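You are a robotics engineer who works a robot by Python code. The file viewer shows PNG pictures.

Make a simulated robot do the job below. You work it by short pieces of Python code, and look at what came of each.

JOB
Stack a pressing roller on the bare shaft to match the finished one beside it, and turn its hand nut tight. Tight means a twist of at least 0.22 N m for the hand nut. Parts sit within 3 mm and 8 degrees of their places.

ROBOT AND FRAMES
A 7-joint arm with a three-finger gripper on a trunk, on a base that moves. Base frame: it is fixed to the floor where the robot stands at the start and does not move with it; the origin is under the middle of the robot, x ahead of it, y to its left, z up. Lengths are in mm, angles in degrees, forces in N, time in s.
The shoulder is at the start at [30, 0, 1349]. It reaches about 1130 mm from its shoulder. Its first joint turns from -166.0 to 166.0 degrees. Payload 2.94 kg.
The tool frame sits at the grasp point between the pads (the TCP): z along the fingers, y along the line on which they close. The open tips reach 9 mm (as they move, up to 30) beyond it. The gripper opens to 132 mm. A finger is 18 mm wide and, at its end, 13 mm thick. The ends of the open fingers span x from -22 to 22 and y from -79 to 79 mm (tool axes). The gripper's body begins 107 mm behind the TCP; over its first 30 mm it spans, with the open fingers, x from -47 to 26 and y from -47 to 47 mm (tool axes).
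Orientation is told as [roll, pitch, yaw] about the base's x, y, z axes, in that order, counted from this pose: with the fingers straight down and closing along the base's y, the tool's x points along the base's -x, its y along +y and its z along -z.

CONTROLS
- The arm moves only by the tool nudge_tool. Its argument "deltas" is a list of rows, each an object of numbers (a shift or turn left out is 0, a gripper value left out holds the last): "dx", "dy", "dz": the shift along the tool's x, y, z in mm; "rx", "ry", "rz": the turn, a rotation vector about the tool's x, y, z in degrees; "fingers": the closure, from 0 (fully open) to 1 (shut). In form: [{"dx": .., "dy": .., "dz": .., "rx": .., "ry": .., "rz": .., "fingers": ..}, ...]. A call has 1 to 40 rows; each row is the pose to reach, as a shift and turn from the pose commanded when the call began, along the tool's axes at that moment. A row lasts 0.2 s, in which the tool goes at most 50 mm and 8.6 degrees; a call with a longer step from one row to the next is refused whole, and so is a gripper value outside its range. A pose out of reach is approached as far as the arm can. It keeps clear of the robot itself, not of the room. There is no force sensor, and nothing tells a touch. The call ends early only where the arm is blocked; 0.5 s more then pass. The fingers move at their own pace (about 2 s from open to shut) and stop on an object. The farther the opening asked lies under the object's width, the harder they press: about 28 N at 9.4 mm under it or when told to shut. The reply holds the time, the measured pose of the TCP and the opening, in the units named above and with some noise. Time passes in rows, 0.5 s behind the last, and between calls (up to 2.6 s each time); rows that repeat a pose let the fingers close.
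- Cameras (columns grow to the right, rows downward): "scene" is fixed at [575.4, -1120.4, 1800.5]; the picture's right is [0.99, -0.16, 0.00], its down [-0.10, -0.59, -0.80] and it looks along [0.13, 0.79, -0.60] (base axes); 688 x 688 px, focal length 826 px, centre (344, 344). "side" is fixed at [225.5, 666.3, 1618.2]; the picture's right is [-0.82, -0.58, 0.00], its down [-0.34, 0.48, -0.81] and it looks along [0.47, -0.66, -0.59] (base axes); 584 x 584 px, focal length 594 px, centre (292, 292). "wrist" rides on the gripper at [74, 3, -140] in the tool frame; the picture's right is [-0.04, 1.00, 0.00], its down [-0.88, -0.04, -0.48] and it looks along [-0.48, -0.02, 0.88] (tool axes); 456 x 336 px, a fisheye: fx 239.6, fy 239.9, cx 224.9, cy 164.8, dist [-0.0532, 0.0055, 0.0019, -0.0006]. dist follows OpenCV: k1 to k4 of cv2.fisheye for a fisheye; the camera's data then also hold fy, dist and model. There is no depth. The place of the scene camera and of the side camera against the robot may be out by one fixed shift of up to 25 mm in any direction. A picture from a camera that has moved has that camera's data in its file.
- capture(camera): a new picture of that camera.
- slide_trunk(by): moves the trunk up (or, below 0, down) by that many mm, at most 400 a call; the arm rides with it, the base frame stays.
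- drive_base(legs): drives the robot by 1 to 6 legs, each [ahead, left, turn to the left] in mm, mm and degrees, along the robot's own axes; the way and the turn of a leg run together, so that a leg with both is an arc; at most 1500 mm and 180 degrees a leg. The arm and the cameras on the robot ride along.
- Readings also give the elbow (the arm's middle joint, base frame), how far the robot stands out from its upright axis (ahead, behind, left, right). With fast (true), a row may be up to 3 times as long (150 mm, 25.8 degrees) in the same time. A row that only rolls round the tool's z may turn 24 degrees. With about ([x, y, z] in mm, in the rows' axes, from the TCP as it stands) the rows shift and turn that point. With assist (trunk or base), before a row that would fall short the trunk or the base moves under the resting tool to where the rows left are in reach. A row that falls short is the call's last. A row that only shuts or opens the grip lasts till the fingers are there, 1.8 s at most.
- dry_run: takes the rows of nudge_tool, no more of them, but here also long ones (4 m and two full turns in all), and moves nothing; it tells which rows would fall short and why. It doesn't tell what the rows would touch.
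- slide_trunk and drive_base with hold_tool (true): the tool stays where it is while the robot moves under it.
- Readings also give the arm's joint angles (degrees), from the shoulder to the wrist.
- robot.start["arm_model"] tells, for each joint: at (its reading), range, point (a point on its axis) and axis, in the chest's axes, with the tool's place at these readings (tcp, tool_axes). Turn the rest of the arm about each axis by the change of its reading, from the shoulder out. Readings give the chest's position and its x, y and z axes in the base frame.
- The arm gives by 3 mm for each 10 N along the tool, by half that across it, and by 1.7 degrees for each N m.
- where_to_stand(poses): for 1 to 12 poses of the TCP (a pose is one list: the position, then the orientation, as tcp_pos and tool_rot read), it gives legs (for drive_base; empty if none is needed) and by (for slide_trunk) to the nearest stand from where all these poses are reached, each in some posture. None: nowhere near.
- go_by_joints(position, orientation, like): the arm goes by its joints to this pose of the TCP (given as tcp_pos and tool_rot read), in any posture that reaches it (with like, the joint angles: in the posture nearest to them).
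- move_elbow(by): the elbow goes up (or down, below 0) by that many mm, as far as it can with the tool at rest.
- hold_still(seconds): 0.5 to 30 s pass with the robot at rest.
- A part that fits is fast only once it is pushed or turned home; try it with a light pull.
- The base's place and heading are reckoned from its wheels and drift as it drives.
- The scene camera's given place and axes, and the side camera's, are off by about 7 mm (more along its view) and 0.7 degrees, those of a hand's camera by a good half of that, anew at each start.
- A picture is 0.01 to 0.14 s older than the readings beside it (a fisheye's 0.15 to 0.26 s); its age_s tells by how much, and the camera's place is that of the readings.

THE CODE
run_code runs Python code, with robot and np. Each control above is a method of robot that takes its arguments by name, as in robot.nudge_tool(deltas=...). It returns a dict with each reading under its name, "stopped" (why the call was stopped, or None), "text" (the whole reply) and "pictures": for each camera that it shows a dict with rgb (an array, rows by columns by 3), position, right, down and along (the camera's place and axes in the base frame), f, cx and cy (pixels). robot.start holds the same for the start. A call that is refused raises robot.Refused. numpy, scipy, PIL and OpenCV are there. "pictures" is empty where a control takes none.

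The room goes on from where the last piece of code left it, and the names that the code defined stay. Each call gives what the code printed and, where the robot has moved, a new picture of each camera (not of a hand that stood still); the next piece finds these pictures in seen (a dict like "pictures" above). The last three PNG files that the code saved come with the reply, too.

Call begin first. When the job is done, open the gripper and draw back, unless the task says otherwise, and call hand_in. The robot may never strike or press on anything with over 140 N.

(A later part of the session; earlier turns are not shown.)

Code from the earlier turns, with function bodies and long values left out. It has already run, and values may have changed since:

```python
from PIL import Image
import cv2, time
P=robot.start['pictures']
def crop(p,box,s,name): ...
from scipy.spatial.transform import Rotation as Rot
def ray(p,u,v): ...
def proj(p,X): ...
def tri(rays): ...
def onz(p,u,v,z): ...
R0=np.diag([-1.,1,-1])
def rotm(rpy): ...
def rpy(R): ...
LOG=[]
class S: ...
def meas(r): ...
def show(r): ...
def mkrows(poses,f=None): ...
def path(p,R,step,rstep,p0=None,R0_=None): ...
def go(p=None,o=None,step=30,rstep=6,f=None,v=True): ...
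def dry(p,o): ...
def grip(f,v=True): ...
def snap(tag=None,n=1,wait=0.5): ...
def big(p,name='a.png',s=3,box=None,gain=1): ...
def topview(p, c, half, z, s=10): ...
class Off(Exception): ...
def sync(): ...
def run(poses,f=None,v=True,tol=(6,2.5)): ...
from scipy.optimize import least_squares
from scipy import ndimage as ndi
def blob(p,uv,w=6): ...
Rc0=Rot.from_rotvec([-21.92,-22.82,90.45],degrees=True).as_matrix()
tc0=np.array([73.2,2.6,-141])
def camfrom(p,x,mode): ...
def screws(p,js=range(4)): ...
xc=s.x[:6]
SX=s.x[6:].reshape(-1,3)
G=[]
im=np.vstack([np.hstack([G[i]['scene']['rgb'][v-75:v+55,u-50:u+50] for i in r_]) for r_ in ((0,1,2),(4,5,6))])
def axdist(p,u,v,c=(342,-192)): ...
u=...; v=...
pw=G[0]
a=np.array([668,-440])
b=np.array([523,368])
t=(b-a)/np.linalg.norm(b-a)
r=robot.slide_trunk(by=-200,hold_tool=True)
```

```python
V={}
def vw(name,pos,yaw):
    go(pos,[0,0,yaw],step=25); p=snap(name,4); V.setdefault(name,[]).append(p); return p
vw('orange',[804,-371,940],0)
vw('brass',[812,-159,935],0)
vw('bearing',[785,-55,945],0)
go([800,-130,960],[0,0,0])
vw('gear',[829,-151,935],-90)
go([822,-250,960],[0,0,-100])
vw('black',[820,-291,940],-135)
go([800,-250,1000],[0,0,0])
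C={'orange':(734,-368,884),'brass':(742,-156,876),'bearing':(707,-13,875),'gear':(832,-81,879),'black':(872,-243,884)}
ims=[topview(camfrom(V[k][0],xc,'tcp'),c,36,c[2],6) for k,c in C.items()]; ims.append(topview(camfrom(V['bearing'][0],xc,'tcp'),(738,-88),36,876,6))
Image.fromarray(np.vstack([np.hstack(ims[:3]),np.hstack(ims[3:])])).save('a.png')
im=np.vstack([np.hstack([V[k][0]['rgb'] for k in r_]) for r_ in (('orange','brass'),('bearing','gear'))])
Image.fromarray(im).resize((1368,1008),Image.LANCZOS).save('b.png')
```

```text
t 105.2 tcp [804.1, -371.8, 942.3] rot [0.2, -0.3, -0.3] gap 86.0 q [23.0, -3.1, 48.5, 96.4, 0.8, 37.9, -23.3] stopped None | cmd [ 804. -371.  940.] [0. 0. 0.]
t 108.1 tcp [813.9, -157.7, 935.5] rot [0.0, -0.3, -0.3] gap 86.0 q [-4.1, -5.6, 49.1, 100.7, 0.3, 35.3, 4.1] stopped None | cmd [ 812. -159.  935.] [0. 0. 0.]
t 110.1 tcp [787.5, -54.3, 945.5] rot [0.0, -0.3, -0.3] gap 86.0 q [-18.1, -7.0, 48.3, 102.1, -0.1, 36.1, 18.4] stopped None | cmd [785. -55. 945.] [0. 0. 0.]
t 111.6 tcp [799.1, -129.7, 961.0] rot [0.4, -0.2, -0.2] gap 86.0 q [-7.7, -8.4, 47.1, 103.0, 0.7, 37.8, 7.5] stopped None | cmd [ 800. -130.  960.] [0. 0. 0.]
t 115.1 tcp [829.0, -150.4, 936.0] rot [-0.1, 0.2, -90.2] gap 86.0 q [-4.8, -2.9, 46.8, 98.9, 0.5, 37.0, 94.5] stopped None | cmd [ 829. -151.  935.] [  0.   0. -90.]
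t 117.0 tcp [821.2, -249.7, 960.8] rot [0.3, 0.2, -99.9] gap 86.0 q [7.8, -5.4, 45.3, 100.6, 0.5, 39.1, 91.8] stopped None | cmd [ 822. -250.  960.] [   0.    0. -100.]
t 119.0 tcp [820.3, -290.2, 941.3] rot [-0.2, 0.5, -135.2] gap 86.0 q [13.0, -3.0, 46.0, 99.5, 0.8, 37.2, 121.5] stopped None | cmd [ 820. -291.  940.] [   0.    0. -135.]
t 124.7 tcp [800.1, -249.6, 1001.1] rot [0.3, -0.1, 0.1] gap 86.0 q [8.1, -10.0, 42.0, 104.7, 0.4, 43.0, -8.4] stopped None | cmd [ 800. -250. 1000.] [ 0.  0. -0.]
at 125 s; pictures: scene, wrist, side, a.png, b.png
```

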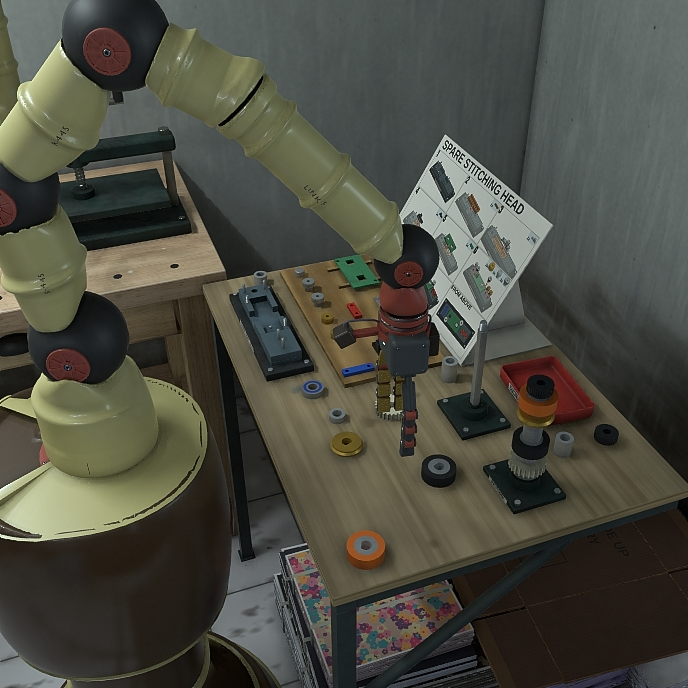

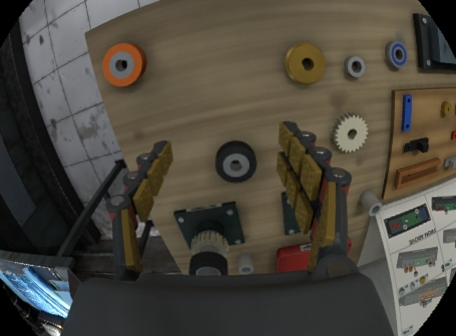

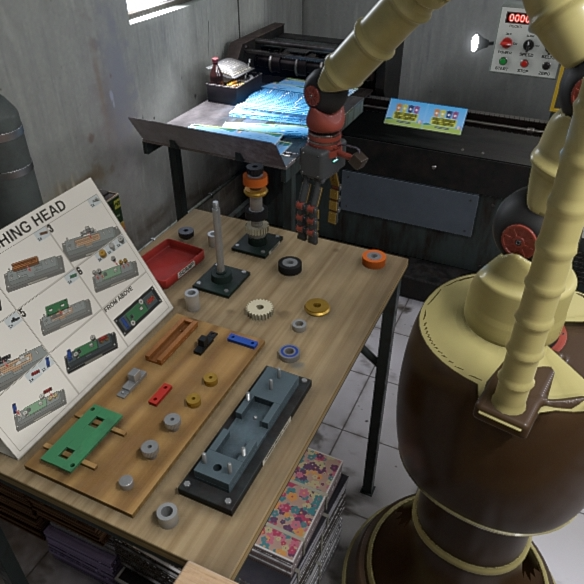

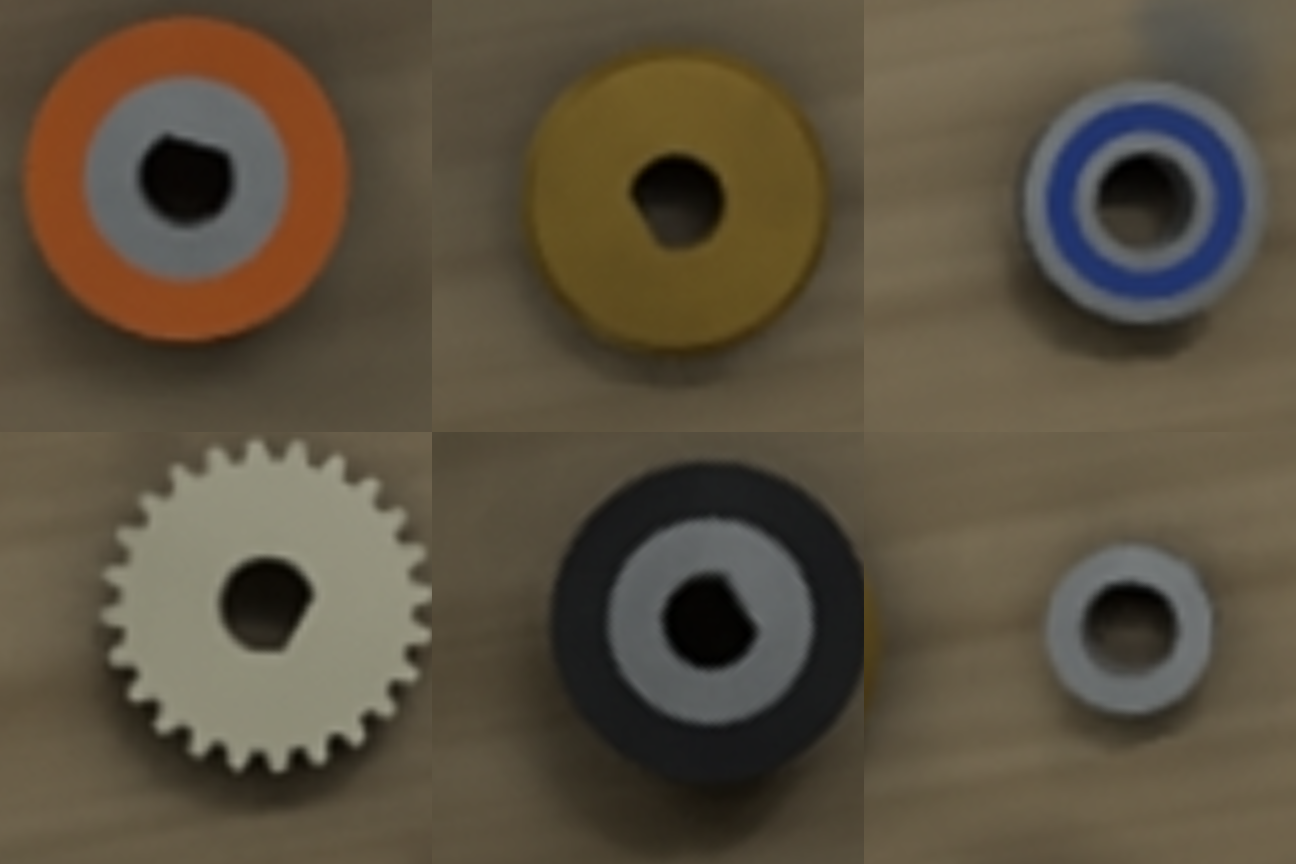

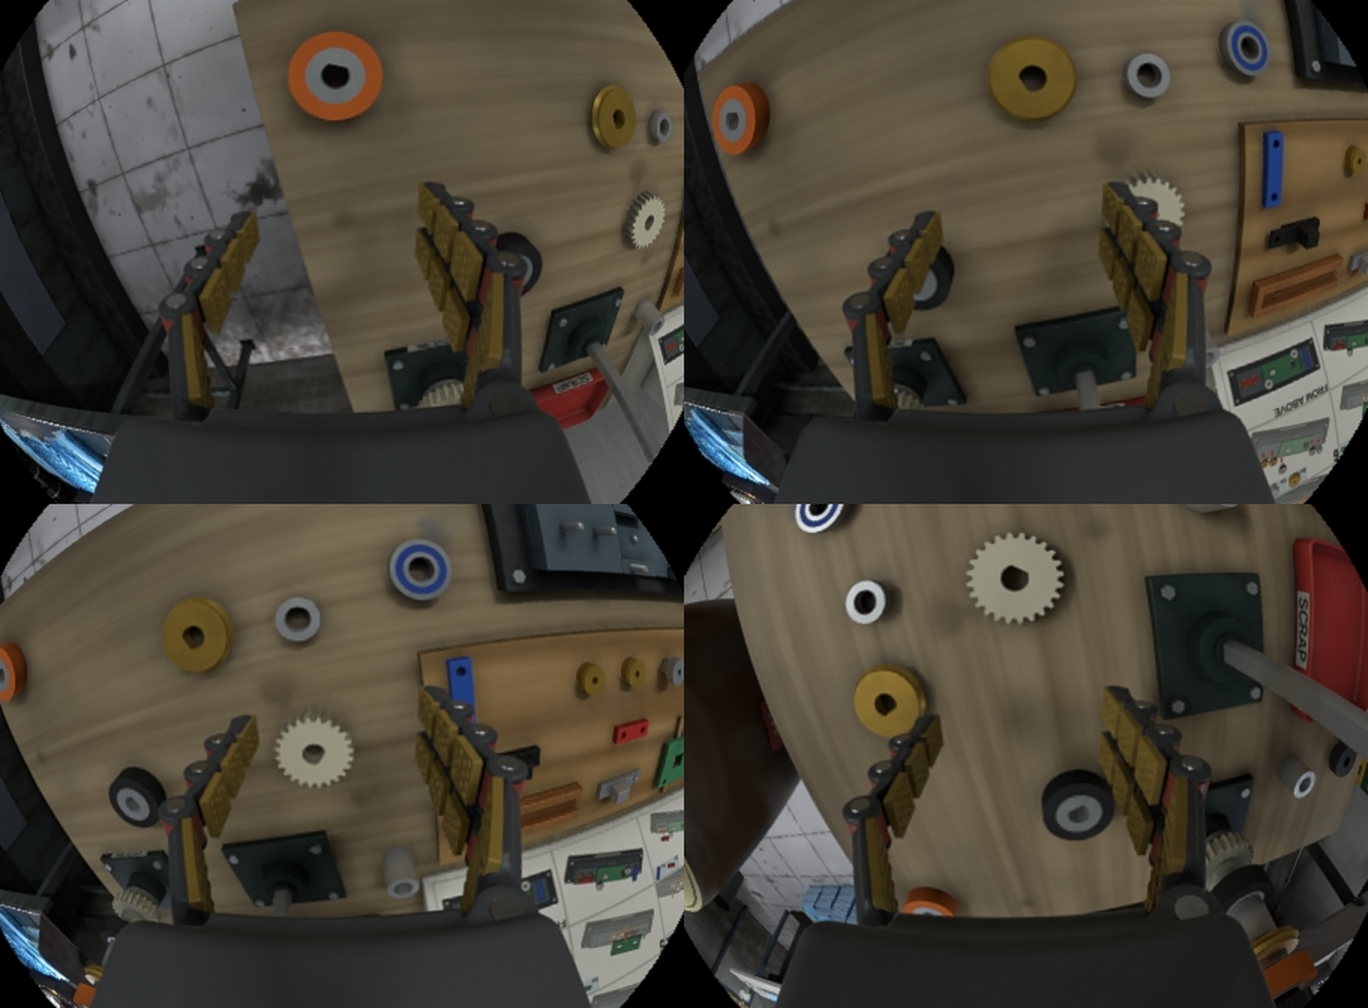

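```python
def samp(img,uv):
    return ndi.map_coordinates(img,[uv[...,1],uv[...,0]],order=3,mode='nearest')
def chan(p,w): return p['rgb'].astype(float)@np.array(w,float)
def fmask(p):
    # gripper mask (True = free)
    m=np.ones((336,456),np.uint8); m[268:]=0; g=p['gap']
    if g>120: L=[(138,148),(146,172),(112,215),(104,245),(130,280),(80,280),(58,220),(95,165),(122,148)]; R_=[(310,127),(330,125),(404,188),(375,265),(360,280),(308,280),(308,265),(332,240),(305,185)]
    elif g>80: L=[(170,138),(176,162),(150,222),(138,225),(145,280),(112,280),(107,198),(130,155),(155,138)]; R_=[(276,118),(296,118),(355,172),(352,255),(362,280),(305,280),(310,245),(274,180)]
    else: L=[(230,110),(230,280),(130,280),(130,160)]; R_=[(230,110),(290,110),(360,280),(230,280)]
    cv2.fillPoly(m,[np.array(L),np.array(R_)],0)
    yy,xx=np.mgrid[:336,:456]; m[np.hypot(xx-225,yy-165)>238]=0; m[:2]=0; m[:,:2]=0; m[:,-2:]=0
    return m>0
def edges(q,img,c,r,sign,w=2.5,angs=None,mask=None):
    a=np.radians(np.arange(0,360,5) if angs is None else angs); rr=r+np.arange(-w,w+.01,.1)
    X=np.stack([c[0]+np.cos(a)[:,None]*rr,c[1]+np.sin(a)[:,None]*rr,np.full((len(a),len(rr)),c[2])],-1)
    uv=proj(q,X); pr=samp(img,uv); g=ndi.gaussian_filter1d(pr,3,axis=1,order=1,mode='nearest')*10
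    g=np.abs(g) if sign==0 else g*sign
    k=g.argmax(1); ok=(k>1)&(k<len(rr)-2); k=np.clip(k,1,len(rr)-2); i=np.arange(len(a))
    den=g[i,k-1]-2*g[i,k]+g[i,k+1]; off=np.where(np.abs(den)>1e-9,.5*(g[i,k-1]-g[i,k+1])/np.where(np.abs(den)>1e-9,den,1),0)
    re=rr[k]+.1*np.clip(off,-1,1); stg=g[i,k]
    ui=uv[i,k].round().astype(int); ins=(ui[:,0]>=0)&(ui[:,0]<img.shape[1])&(ui[:,1]>=0)&(ui[:,1]<img.shape[0]); ok&=ins
    if mask is not None: ok&=mask[np.clip(ui[:,1],0,335),np.clip(ui[:,0],0,455)]
    if ok.sum()>3: ok&=stg>0.35*np.median(stg[ok])
    return np.stack([c[0]+np.cos(a)*re,c[1]+np.sin(a)*re],1)[ok],stg[ok]
def circfit(q,img,c,r,sign,w=2.5,mask=None,angs=None,fixr=False,it=3,w0=None):
    c=np.array(c,float); r0=r
    for k in range(it):
        E,sg=edges(q,img,c,r0 if k==0 else r,sign,(w0 or w) if k==0 else w,angs,mask)
        if len(E)<10: return None
        s=least_squares(lambda x:np.hypot(*(E-x[:2]).T)-(r0 if fixr else x[2]),[c[0],c[1],r],loss='cauchy',f_scale=.25)
        c[:2]=s.x[:2]; r=r0 if fixr else s.x[2]
    return dict(c=c,r=r,n=len(E),mad=np.median(np.abs(s.fun)),sg=np.median(sg),E=E)
Y=(.3,.59,.11)
FE={'orange':([728.0,-372.9,884],17,(-1,0,1),-1),'black':([867.4,-232.7,884],17,Y,-1),'bearing':([704.8,-2.7,875],16.3,(-1,0,1),-1),'short':([735,-79.8,876],8,Y,1),'gear':([825.0,-72.4,879],7.7,Y,1),'brass':([739.6,-151.3,876],7.7,Y,1)}
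use=[i for i,p in enumerate(LOG) if p['tag'] not in('small','grip')]+[i for i,p in enumerate(LOG) if p['tag']=='grip'][:1]
def collect(cams,FE,SX):
    obs=[]
    for i in use:
        p=LOG[i]; q=cams[i]; m=fmask(p); o=[]
        for j,X in enumerate(SX):
            uv=proj(q,X)
            if not(0<uv[0]<455 and 0<uv[1]<335) or not m[int(uv[1]),int(uv[0])]: continue
            d=np.linalg.norm(X-q['position']); tilt=np.degrees(np.arccos((q['position'][2]-X[2])/d))
            if tilt>50: continue
            f=circfit(q,chan(p,Y),X,4.2,-1,w=2.2,w0=3,mask=m,it=4)
            if f and f['n']>60 and 3.3<f['r']<5 and f['mad']<.3 and f['sg']>8 and np.linalg.norm(f['c']-X)<5: obs.append((i,'s%d'%j,proj(q,f['c']),f['r'])); o.append('s%d'%j)
        for k,(c,r,w,sg) in FE.items():
            if k in('gear','brass'): continue
            c=np.array(c); d=np.linalg.norm(c-q['position']); tilt=np.degrees(np.arccos((q['position'][2]-c[2])/d))
            if tilt>55 or (k=='short' and tilt>20): continue
            f=circfit(q,chan(p,w),c,r,sg,w=2,w0=4,mask=m,it=4)
            if f and f['n']>62 and abs(f['r']-r)<1 and f['mad']<.25: obs.append((i,k,proj(q,f['c']),f['r'])); o.append(k+':%.2f'%f['r'])
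        print(i,p['tag'],o)
    return obs
cams={i:camfrom(LOG[i],xc,'tcp') for i in use}
obs=collect(cams,FE,SX)
```

```text
0 ov ['s0', 's1', 's2', 's3', 's4', 's6', 'orange:16.69', 'short:7.94']
1 shaft ['s0', 's1', 's2', 's3', 's4', 's5', 's6', 'black:16.96']
2 shaft ['s0', 's1', 's2', 's3', 's4', 's5', 's6']
3 cal ['s0', 's1', 's2', 's3', 's4', 's5', 's6', 'black:16.98']
4 cal ['s0', 's1', 's3', 's4', 's5', 's6', 'black:17.11']
5 cal ['s0', 's1', 's2', 's3', 's4', 's5', 'black:17.26']
6 cal ['s0', 's1', 's2', 's3', 's4', 's5', 's6', 'orange:16.64', 'black:17.01']
7 cal ['s0', 's1', 's2', 's3', 's4', 's5', 'black:17.03']
8 cal ['s0', 's1', 's2', 's4', 's5', 's6', 'black:17.01']
9 side []
10 side []
11 side []
12 shaft ['s0', 's1', 's2', 's3', 's4', 's5', 's6']
13 shaft ['s0', 's1', 's2', 's3', 's4', 's5', 's6']
14 shaft ['s0', 's1', 's2', 's3', 's4', 's5', 's6']
33 orange ['orange:16.96']
34 brass ['orange:16.40', 'bearing:16.60']
35 bearing ['s0', 's1', 'black:16.78', 'bearing:16.34', 'short:8.03']
36 gear ['s0', 's1', 's2', 's3', 'black:17.27']
37 black ['s6', 'orange:17.20', 'black:17.06']
26 grip ['s0', 's3', 's4', 's6', 'orange:16.71', 'black:17.18']
at 125 s; pictures: none, as the robot has not moved
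```

```python
sift=cv2.SIFT_create(contrastThreshold=0.02)
KP={}
for i in use:
    p=LOG[i]; g=cv2.cvtColor(p['rgb'],cv2.COLOR_RGB2GRAY); m=cv2.erode(fmask(p).astype(np.uint8),np.ones((9,9),np.uint8))
    k,d=sift.detectAndCompute(g,m); sel=[j for j,a in enumerate(k) if a.size<7]
    KP[i]=(np.array([k[j].pt for j in sel])-0.25,d[sel])
def rays(q,uv):
    x=(uv[:,0]-q['cx'])/q['f']; y=(uv[:,1]-q['cy'])/q['fy']; td=np.hypot(x,y); k=q['dist']; t=td.copy()
    for _ in range(20): t=td/(1+k[0]*t**2+k[1]*t**4+k[2]*t**6+k[3]*t**8)
    s=np.sin(t)/np.maximum(td,1e-9); return (x*s)[:,None]*q['right']+(y*s)[:,None]*q['down']+np.cos(t)[:,None]*q['along']
RY={i:rays(cams[i],KP[i][0]) for i in use}
par={}
def find(a):
    while par.setdefault(a,a)!=a: a=par[a]
    return a
bf=cv2.BFMatcher()
for a in use:
    for b in use:
        if b<=a: continue
        t=cams[b]['position']-cams[a]['position']; t/=np.linalg.norm(t)
        for m1,m2 in bf.knnMatch(KP[a][1],KP[b][1],k=2):
            if m1.distance<.7*m2.distance and m1.distance<220:
                n=np.cross(t,RY[a][m1.queryIdx]); n/=np.linalg.norm(n)
                if abs(n@RY[b][m1.trainIdx])<0.03: par[find((a,m1.queryIdx))]=find((b,m1.trainIdx))
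tr={}
for k in list(par): tr.setdefault(find(k),[]).append(k)
T=[];TX=[]
for v in tr.values():
    if len(v)<3 or len(set(a for a,_ in v))<len(v): continue
    X,_=tri([(cams[a]['position'],RY[a][j]) for a,j in v])
    e=[np.linalg.norm(proj(cams[a],X)-KP[a][0][j]) for a,j in v]
    if max(e)<5 and -300<X[2]<2500 and 100<np.linalg.norm(X-cams[v[0][0]]['position'])<3500: T.append([(a,KP[a][0][j]) for a,j in v]); TX.append(X)
TX=np.array(TX); print(len(T),np.histogram(TX[:,2],[-300,200,800,900,1000,1200,2500])[0],{i:sum(any(a==i for a,_ in t) for t in T) for i in use})
```

```text
461 [ 82  78 143  87  71   0] {0: 137, 1: 217, 2: 212, 3: 215, 4: 111, 5: 77, 6: 92, 7: 74, 8: 179, 9: 37, 10: 43, 11: 40, 12: 208, 13: 155, 14: 94, 33: 51, 34: 17, 35: 12, 36: 1, 37: 34, 26: 86}
at 125 s; pictures: none, as the robot has not moved
```

```python
from scipy.sparse import lil_matrix
names=sorted(set(o[1] for o in obs)); X0=[SX[int(n[1])] if n[0]=='s' and n!='short' else FE[n][0] for n in names]
vi={i:k for k,i in enumerate(use)}
O=[(vi[i],names.index(n),uv,0.12) for i,n,uv,_ in obs]+[(vi[a],len(names)+k,uv,0.35) for k,t in enumerate(T) for a,uv in t]
Ov=np.array([o[0] for o in O]);Op=np.array([o[1] for o in O]);Ouv=np.array([o[2] for o in O]);Os=np.array([o[3] for o in O])
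XX0=np.vstack([X0,TX]); nv=len(use); npt=len(XX0)
def toolpose(p):
    Rc=np.stack([p['right'],p['down'],p['along']],1); u,s,vt=np.linalg.svd(Rc); Rt=u@vt@Rc0.T
    R=Rot.from_matrix(np.array([Rt,p['R']])).mean().as_matrix()
    return .5*(p['tcp']+p['position']-R@tc0),R
TP=np.array([toolpose(LOG[i])[0] for i in use]); TR=np.array([toolpose(LOG[i])[1] for i in use])
K0=np.array([239.6,239.9,224.9,164.8,-0.0532]); KS=np.array([1.5,1.5,1.5,1.5,.005])
def bares(x):
    m=x[:6]; K=K0+x[6:11]*KS; d=x[11:11+6*nv].reshape(nv,6); X=x[11+6*nv:].reshape(-1,3)
    Rt=Rot.from_rotvec(d[:,3:],degrees=True).as_matrix()@TR; pos=TP+d[:,:3]+Rt@(tc0+m[:3]); Rc=Rt@Rc0@Rot.from_rotvec(m[3:],degrees=True).as_matrix()
    Xc=np.einsum('nij,ni->nj',Rc[Ov],X[Op]-pos[Ov]); r=np.hypot(Xc[:,0],Xc[:,1]); t=np.arctan2(r,Xc[:,2]); td=t*(1+K[4]*t**2+.0055*t**4+.0019*t**6-.0006*t**8)
    e=(np.stack([K[2]+K[0]*td*Xc[:,0]/r,K[3]+K[1]*td*Xc[:,1]/r],1)-Ouv)/Os[:,None]
    n2=(e**2).sum(1,keepdims=True)+1e-12; e=e*np.sqrt(4*np.log1p(n2/4)/n2)
    return np.concatenate([e.ravel(),m[:3]/6,m[3:]/.6,x[6:11],(d/[.7,.7,.7,.12,.12,.12]).ravel()])
N=11+6*nv+3*npt; Sp=lil_matrix((2*len(O)+11+6*nv,N),dtype=int)
for k in range(len(O)):
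    Sp[2*k:2*k+2,:11]=1; Sp[2*k:2*k+2,11+6*Ov[k]:17+6*Ov[k]]=1; Sp[2*k:2*k+2,11+6*nv+3*Op[k]:14+6*nv+3*Op[k]]=1
for k in range(11+6*nv): Sp[2*len(O)+k,k]=1
from scipy.optimize._numdiff import approx_derivative, group_columns
import scipy.sparse as sps, scipy.sparse.linalg as spl
Sp=Sp.tocsr(); grp=group_columns(Sp)
x=np.r_[np.zeros(11+6*nv),XX0.ravel()]; lam=1e-2; t0=time.time(); f=bares(x)
for it in range(80):
    J=approx_derivative(bares,x,method='2-point',abs_step=1e-5,sparsity=(Sp,grp)); H=(J.T@J).tocsc(); g=J.T@f
    for k in range(8):
        dx=spl.spsolve(H+lam*sps.diags(H.diagonal()+1e-6),-g); f2=bares(x+dx)
        if f2@f2<f@f: x=x+dx; dc=f@f-f2@f2; f=f2; lam/=5; break
        lam*=5
    if dc<1e-2 or time.time()-t0>40: break
print(it,f@f,len(f),'mount',x[:6],'K',K0+x[6:11]*KS, x[6:11])
lu=spl.splu(H+1e-9*sps.eye(N).tocsc()); print('sd',[round(float(np.sqrt(lu.solve(np.eye(N,1,-k).ravel())[k])),2) for k in range(11)])
print(x[11:11+6*nv].reshape(nv,6))
XB=x[11+6*nv:].reshape(-1,3)
for n,X in zip(names,XB): print(n,X)
print('rms feat',np.sqrt(np.mean((f[:2*len(obs)]*.12)**2)))
xba=x.copy()
```

```text
79 2301.3461870728947 4543 mount [ 6.19  0.1  -7.28 -0.22  0.54 -0.38] K [239.7  239.63 225.56 164.66  -0.05] [ 0.06 -0.18  0.44 -0.09 -0.2 ]
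sd [0.3, 0.28, 0.82, 0.08, 0.08, 0.06, 0.15, 0.16, 0.17, 0.2, 0.1]
[[ 0.57  0.83  0.66  0.05 -0.03 -0.09]
 [ 0.49 -0.49  0.82  0.06 -0.   -0.02]
 [ 0.01 -0.23  0.08  0.1   0.    0.  ]
 [ 0.25 -0.07 -0.35  0.01  0.02 -0.05]
 [-0.02 -0.44 -0.09 -0.04 -0.06 -0.03]
 [ 0.41  0.14  0.4  -0.06 -0.04  0.09]
 [ 0.29  0.36  0.27 -0.07 -0.06  0.03]
 [-0.31 -0.28 -0.23 -0.01  0.07 -0.04]
 [-0.88  0.33  0.44  0.03 -0.04  0.06]
 [ 0.04 -0.4   0.25  0.02  0.03 -0.08]
 [ 0.19  0.57 -0.45 -0.   -0.02 -0.08]
 [ 0.26 -0.1  -0.05 -0.    0.03 -0.02]
 [-0.43  0.03 -0.26  0.01  0.07  0.04]
 [-0.74 -0.07  0.06  0.01  0.07  0.06]
 [-0.46  0.06  0.41  0.01  0.06  0.05]
 [ 0.44  0.26 -0.19  0.05 -0.08 -0.01]
 [-0.07 -0.19 -0.14 -0.02  0.02  0.02]
 [-0.33 -0.43 -0.42 -0.05  0.08  0.  ]
 [ 0.95  0.11 -0.36 -0.    0.03 -0.05]
 [-0.88 -0.09 -0.56 -0.12  0.04  0.04]
 [ 0.24  0.12 -0.29  0.   -0.05  0.06]]
bearing [703.56   0.46 871.09]
black [ 869.3  -235.93  879.75]
orange [ 728.76 -368.29  879.68]
s0 [ 936.32 -155.23  873.74]
s1 [922.28 -78.59 873.86]
s2 [989.18 -66.45 873.33]
s3 [1003.07 -143.09  873.49]
s4 [ 952.76 -245.46  873.38]
s5 [1019.37 -233.06  873.58]
s6 [ 966.32 -321.65  874.27]
short [734.64 -76.86 871.41]
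rms feat 0.08222234696154969
at 125 s; pictures: none, as the robot has not moved
```

```python
MT=tc0+xba[:3]; MR=Rc0@Rot.from_rotvec(xba[3:6],degrees=True).as_matrix(); KK=K0+xba[6:11]*KS
SX=np.array([XB[names.index('s%d'%j)] for j in range(7)])
def mkcam(p,tp,R):
    q=dict(p); q['tp']=tp; q['tR']=R; q['position']=tp+R@MT; q['right'],q['down'],q['along']=(R@MR).T
    q['f'],q['fy'],q['cx'],q['cy']=KK[:4]; q['dist']=np.array([KK[4],.0055,.0019,-.0006]); return q
def cam(p): return mkcam(p,*toolpose(p))
def tcam(p): return mkcam(p,np.zeros(3),R0)   # level tool frame: x fwd (away from camera), y left, z up, origin TCP
dv=xba[11:11+6*nv].reshape(nv,6)
cams={i:mkcam(LOG[i],TP[k]+dv[k,:3],Rot.from_rotvec(dv[k,3:],degrees=True).as_matrix()@TR[k]) for i,k in vi.items()}
def over(q,polys,box,s,name,gain=1.3):
    im=cv2.resize(np.clip(q['rgb'][box[1]:box[3],box[0]:box[2]]*gain,0,255).astype(np.uint8),None,fx=s,fy=s,interpolation=cv2.INTER_CUBIC)
    for X in polys:
        uv=(proj(q,X)-box[:2]+.5)*s-.5
        cv2.polylines(im,[(uv*16).round().astype(np.int32)],False,(0,255,0),1,cv2.LINE_AA,4)
    if name: Image.fromarray(im).save(name)
    return im
def pads(g,tip,L=22):
    return [np.array([[a,y,-tip],[b,y,-tip],[b,y,-tip+L],[a,y,-tip+L],[a,y,-tip]]) for a,b,y in((-9,9,-g/2),(-22,-4,g/2),(4,22,g/2))]
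a=over(tcam(G[0]),pads(131.7,9),(100,110,360,210),5,None); b=over(tcam(G[3]),pads(52.7,30),(100,110,360,210),5,None); c=over(tcam(G[5]),pads(26.1,29.5),(100,110,360,210),5,None)
Image.fromarray(np.vstack([a,b,c])).save('a.png')
SC=SX[:4].mean(0); MC=(SX[5]+SX[6])/2; print(SC,MC)
u=(SX[2]+SX[3]-SX[0]-SX[1])/2; v=(SX[1]+SX[2]-SX[0]-SX[3])/2; print(np.linalg.norm(u),np.linalg.norm(v),np.degrees(np.arctan2(u[1],u[0])),np.degrees(np.arctan2(v[1],v[0]))-90)
def sideview(q,c,z0,z1,half=35,s=6,gain=1.6):
    d=np.array(c[:2])-q['position'][:2]; d/=np.linalg.norm(d); t=np.array([d[1],-d[0]])
    h=(np.arange(int(2*half*s))+.5)/s-half; z=z1-(np.arange(int((z1-z0)*s))+.5)/s
    H,Z=np.meshgrid(h,z); X=np.stack([c[0]+t[0]*H,c[1]+t[1]*H,Z],-1); uv=proj(q,X).astype(np.float32)
    im=np.clip(cv2.remap(q['rgb'],uv[...,0],uv[...,1],cv2.INTER_CUBIC)*gain,0,255).astype(np.uint8)
    for zz in range(int(np.ceil(z0/2))*2,int(z1)+1,2):
        y=int(round((z1-zz)*s)); cv2.line(im,(0,y),(22 if zz%10==0 else 9,y),(0,255,0),1); cv2.line(im,(im.shape[1]-(22 if zz%10==0 else 9),y),(im.shape[1],y),(0,255,0),1)
        if zz%10==0: cv2.putText(im,str(zz),(24,y+4),0,.42,(0,255,0),1)
    return im
Image.fromarray(np.hstack([sideview(cams[i],MC,850,1080) for i in (9,10,11)])).save('b.png')
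print([cams[i]['position'] for i in (9,10,11)])
```

```text
[ 962.71 -110.84  873.6 ] [ 992.85 -277.36  873.93]
67.92379400698432 77.9016865904078 10.296886959471754 10.325197939133545
[array([ 881.44, -426.82,  995.35]), array([ 849.13, -453.68, 1016.79]), array([ 849.48, -454.28,  949.67])]
at 125 s; pictures: a.png, b.png
```

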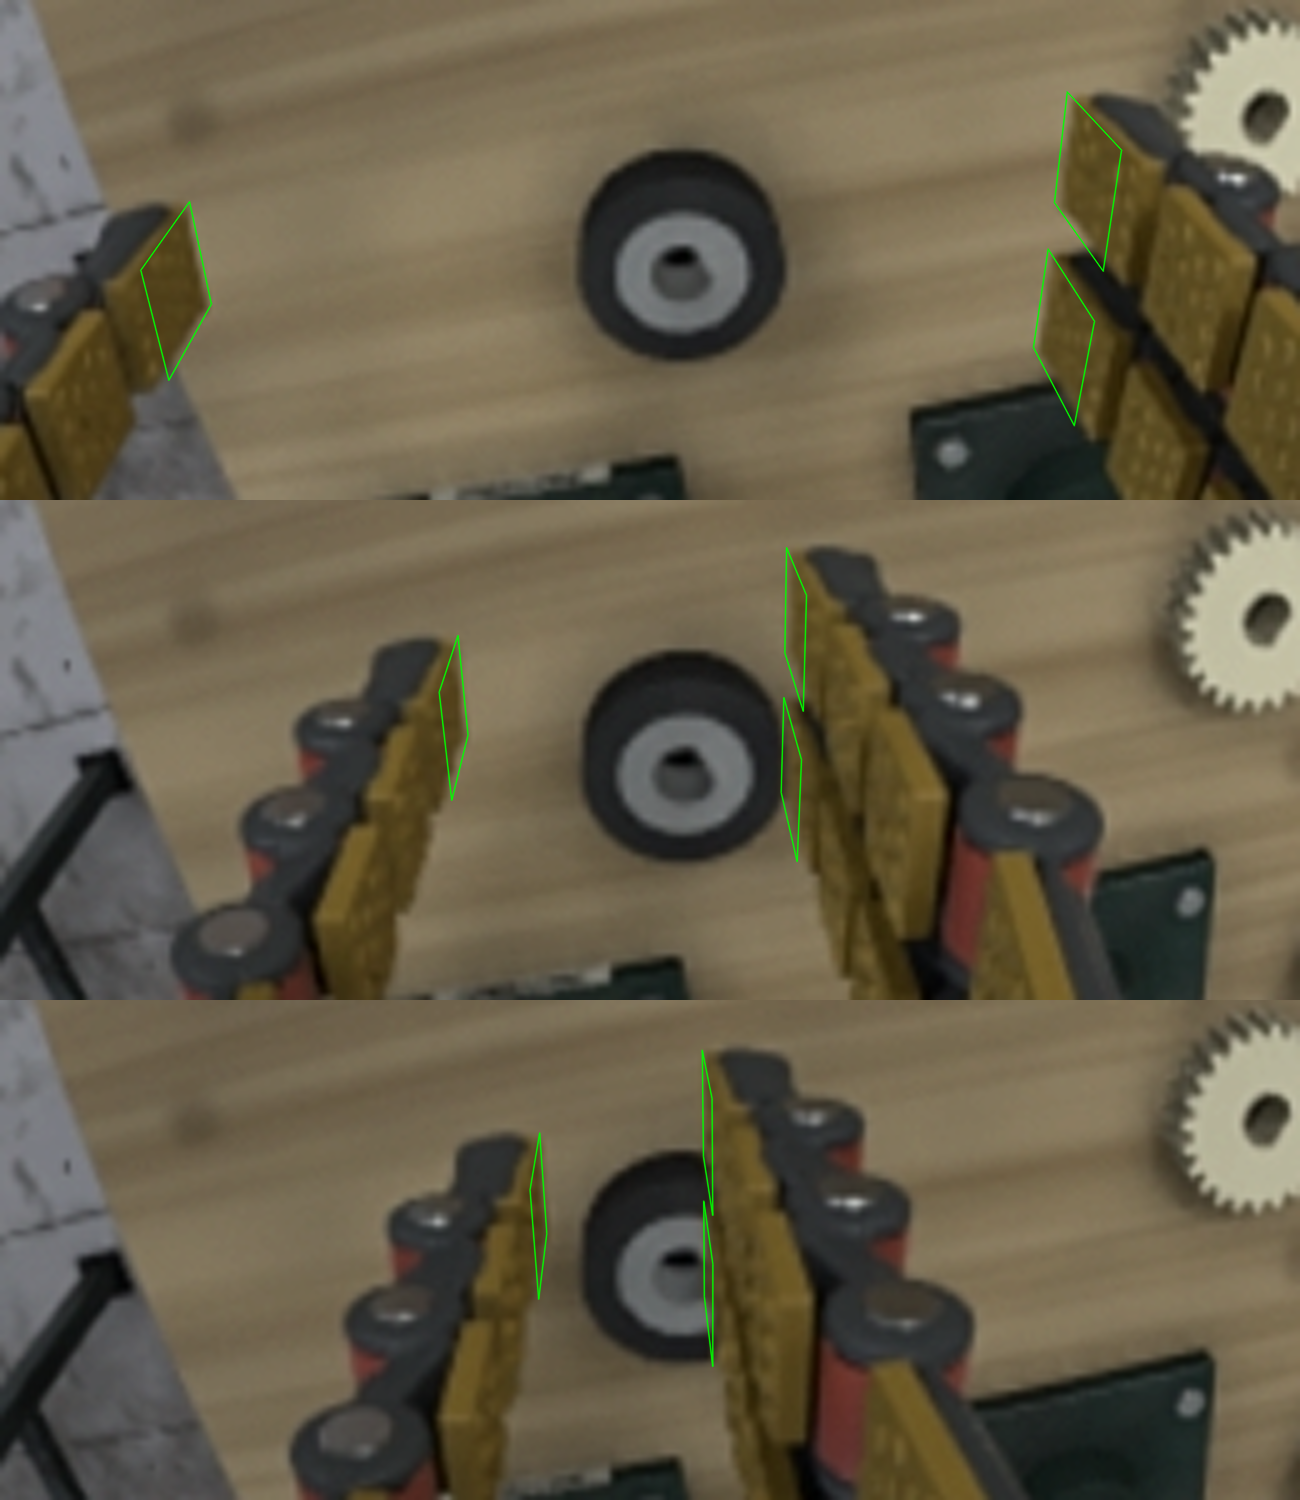

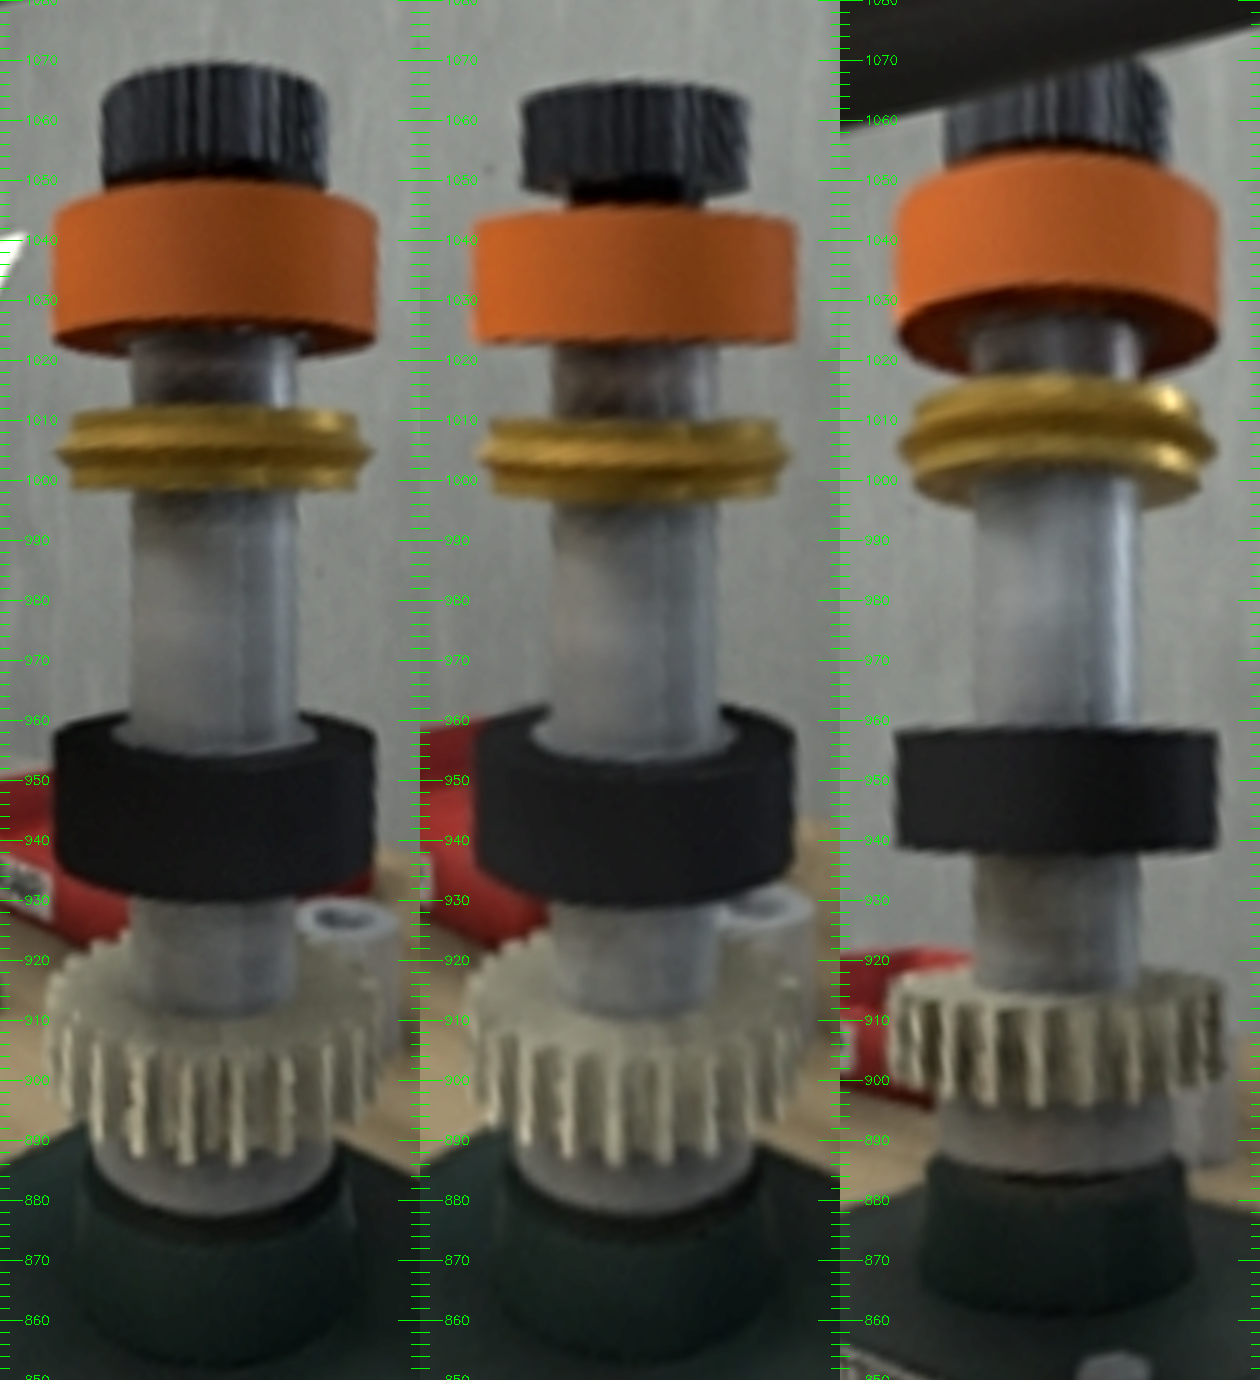

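```python
go([780,-50,1020],[0,0,20]); go([700,230,1020],[0,0,45])
p=vw('far',[640,290,985],60); big(p,'a.png')
p=vw('far',[660,400,985],60); big(p,'b.png')
```

```text
t 127.1 tcp [780.7, -50.2, 1021.6] rot [0.0, 0.1, 20.1] gap 86.0 q [-18.8, -10.7, 40.1, 104.8, 0.1, 45.7, -1.4] stopped None | cmd [ 780.  -50. 1020.] [ 0.  0. 20.]
t 129.7 tcp [701.4, 229.5, 1023.1] rot [-0.1, -0.3, 44.8] gap 86.0 q [-52.0, 2.4, 36.2, 90.7, -0.2, 50.1, 7.2] stopped None | cmd [ 700.  230. 1020.] [ 0.  0. 45.]
t 131.1 tcp [642.1, 289.5, 987.4] rot [-0.2, -0.4, 59.7] gap 86.0 q [-60.9, 6.4, 37.4, 88.5, -0.3, 47.0, 1.3] stopped None | cmd [640. 290. 985.] [ 0.  0. 60.]
t 133.2 tcp [660.3, 400.6, 988.9] rot [-0.2, -0.4, 59.7] gap 86.0 q [-64.0, 21.8, 31.1, 71.8, -0.3, 54.7, 4.4] stopped None | cmd [660. 400. 985.] [ 0.  0. 60.]
at 134 s; pictures: scene, wrist, side, a.png, b.png
```

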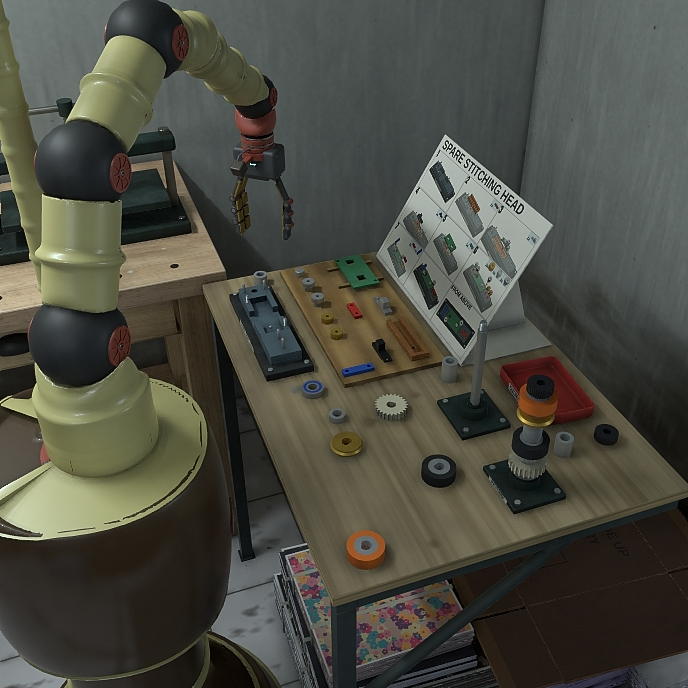

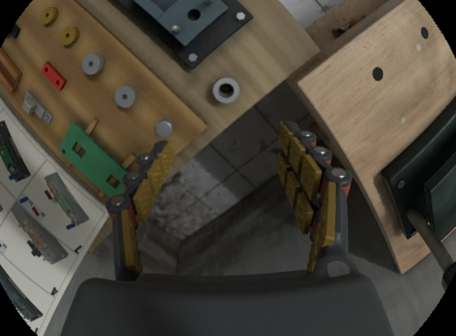

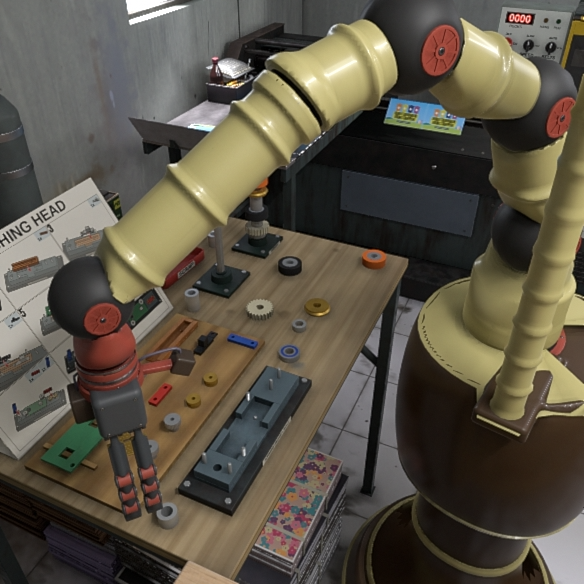

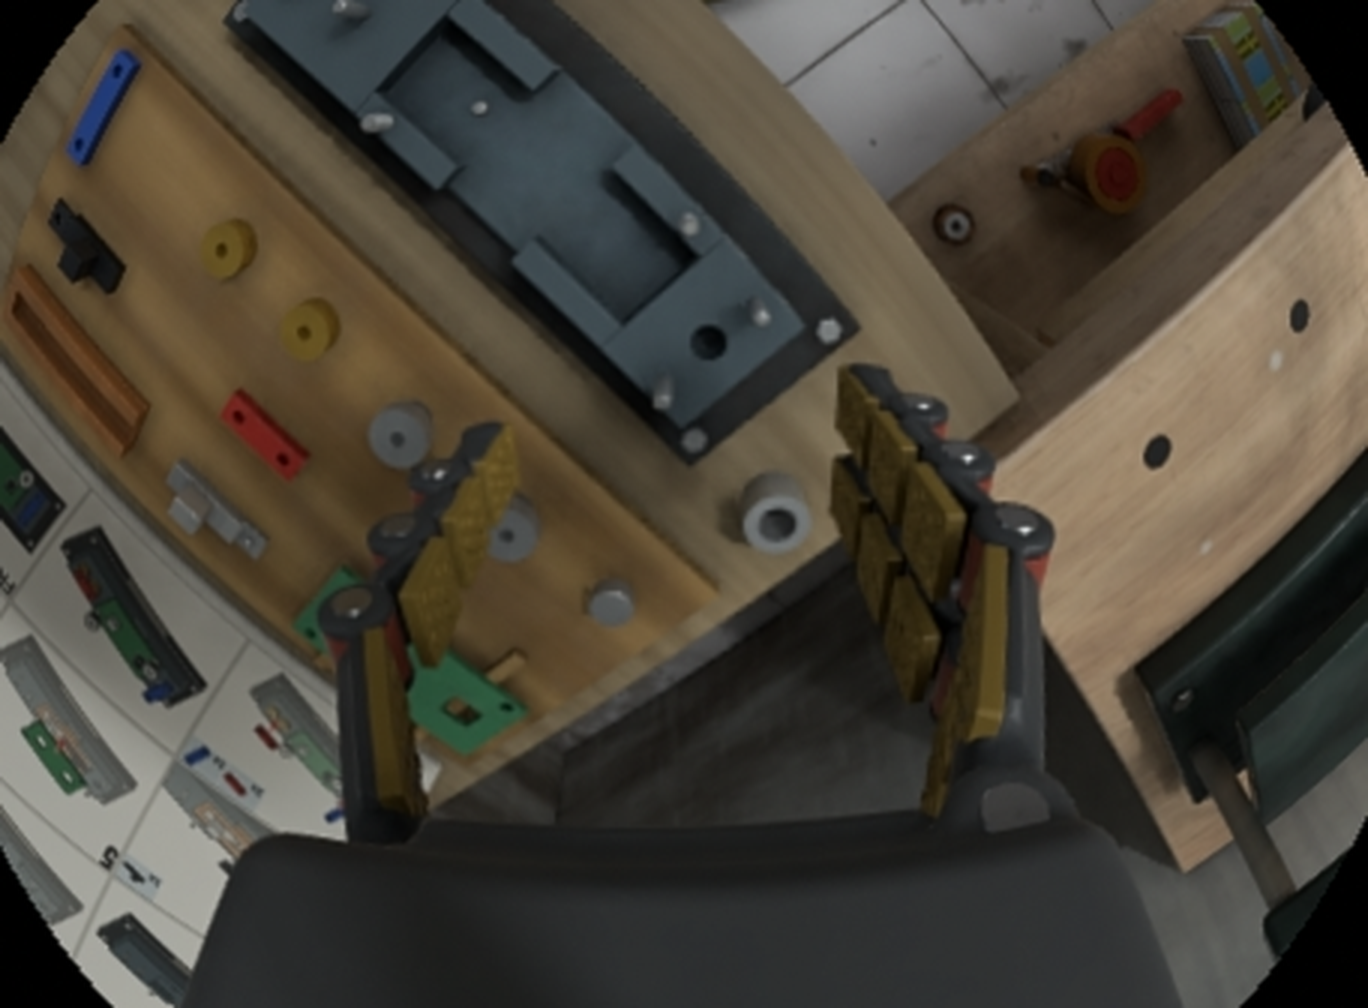

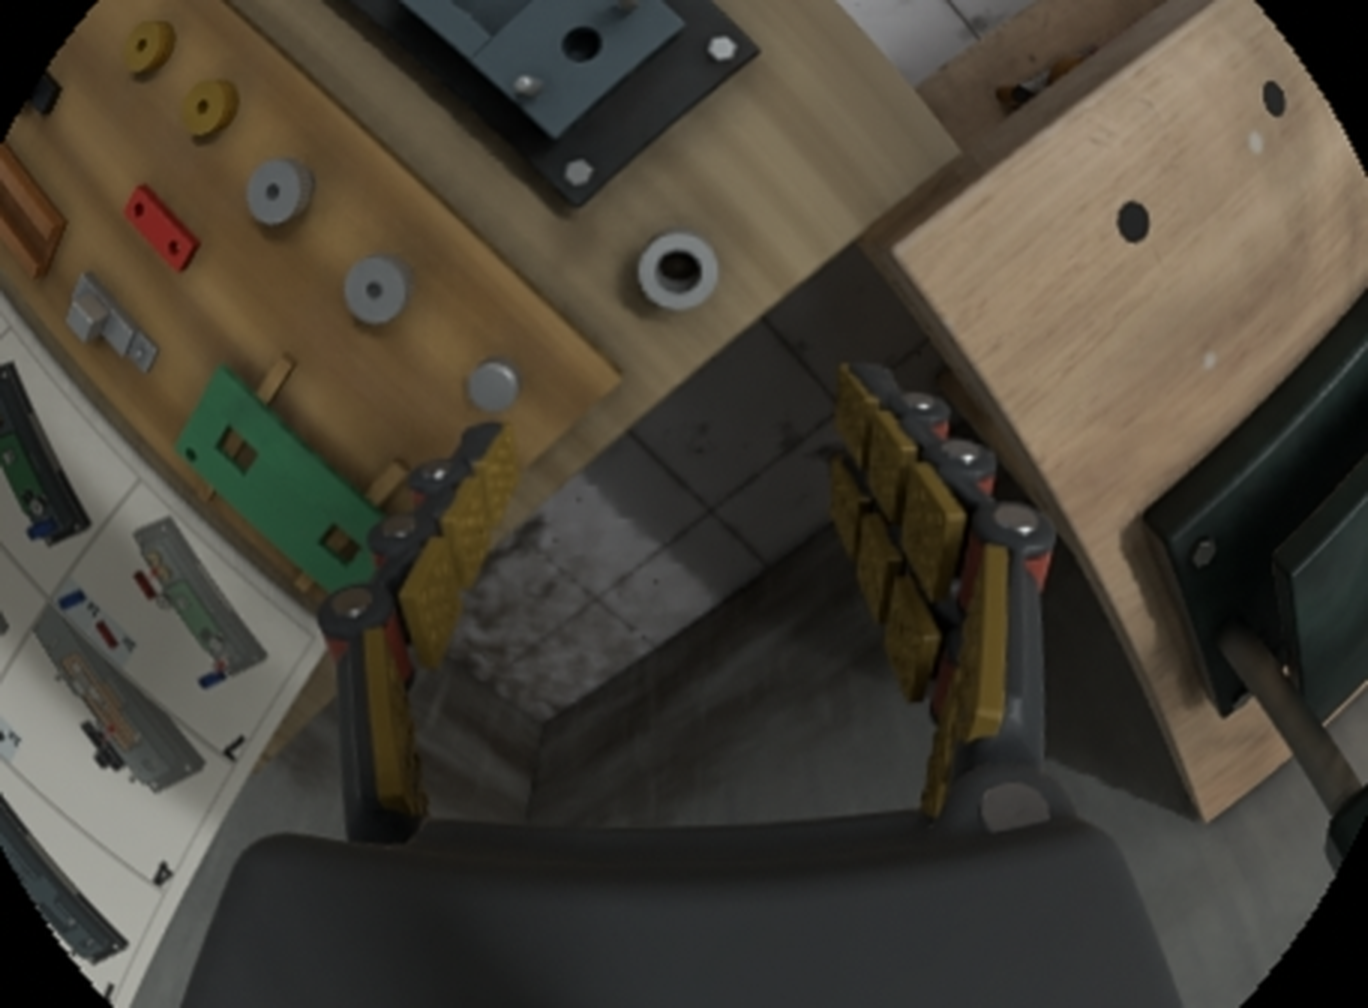

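```python
def multi(qs,c,r,sign,w=Y,minn=40,maxtilt=45,w0=3,pr=True):
    c=np.array(c,float)
    for it in range(3):
        R_=[];rs=[]
        for q in qs:
            tilt=np.degrees(np.arccos((q['position'][2]-c[2])/np.linalg.norm(c-q['position'])))
            if tilt>maxtilt: continue
            f=circfit(q,chan(q,w),c,r,sign,w=2,w0=w0,mask=fmask(q),it=4)
            if f and f['n']>minn and abs(f['r']-r)<.8 and f['mad']<.25: R_.append(ray(q,*proj(q,f['c']))); rs.append(round(f['r'],2))
        if len(R_)<2: print('few',len(R_)); return c
        c,e=tri(R_)
    if pr: print(c,e,np.array(rs))
    return c
qa,qb=[cam(p) for p in V['far']]
c0=tri([ray(qa,777/3-.33,522/3-.33),ray(qb,679/3-.33,270/3-.33)]); print(c0)
far=multi([qa,qb],c0[0],8,1); multi([qa,qb],c0[0],14,-1)
al=list(cams.values())
c0=onz(cams[14],322-.5,62-.5,900); print(c0); spA=multi(al,c0,8,1)
c0=onz(cams[13],423/3-.33,384/3-.33,891); print(c0); spB=multi(al,c0,8,1)
short=multi(al,XB[names.index('short')],8,1)
gear=multi(al,[828,-72,874],7.7,1); brass=multi(al,[738,-147,872],7.7,1)
Image.fromarray(np.hstack([sideview(qa,far,845,900,25,6),sideview(cams[10],spA,845,900,25,6),sideview(cams[35],short,845,900,25,6),sideview(cams[10],[1160,-205],845,900,25,6)])).save('a.png')
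Image.fromarray(np.hstack([sideview(cams[i],SC,1020,1075,18,10) for i in (11,8,3,0)])).save('b.png')
```

```text
(array([643.85, 376.74, 878.79]), [0.1, 0.1])
[644.32 376.87 880.56] [0.1, 0.1] [8.02 8.12]
[644.17 376.6  880.9 ] [0.0, 0.0] [14.1  14.11]
[950.41 -10.56 900.  ]
[949.16  -5.16 900.76] [0.3, 0.2, 0.1, 0.6, 0.3, 0.0, 0.0, 0.1, 0.2, 0.1] [7.94 8.01 8.05 7.82 7.58 8.06 7.9  7.98 8.03 8.07]
[1078.18 -218.32  891.  ]
[1079.23 -218.9   890.82] [0.3, 0.3, 0.1, 0.2, 0.2, 0.2, 0.2, 0.2, 0.4, 0.1, 0.0, 0.2] [8.02 7.92 8.12 8.12 7.84 7.81 8.15 8.04 7.73 8.04 8.1  8.1 ]
[734.71 -77.04 871.33] [0.2, 0.3, 0.4, 0.2, 0.2, 0.2, 0.3, 0.4, 0.2] [7.92 7.83 7.7  7.71 8.13 8.1  8.03 7.97 8.04]
[828.92 -72.94 873.76] [0.2, 0.3, 0.2, 0.5, 0.4, 0.2, 0.2, 0.4] [7.51 7.71 7.87 7.23 7.8  7.98 7.95 7.91]
[ 739.01 -147.61  871.28] [0.2, 0.3, 0.3, 0.2, 0.2, 0.2, 0.2, 0.2] [7.74 7.78 7.49 7.96 8.   8.01 7.89 8.02]
at 134 s; pictures: a.png, b.png
```

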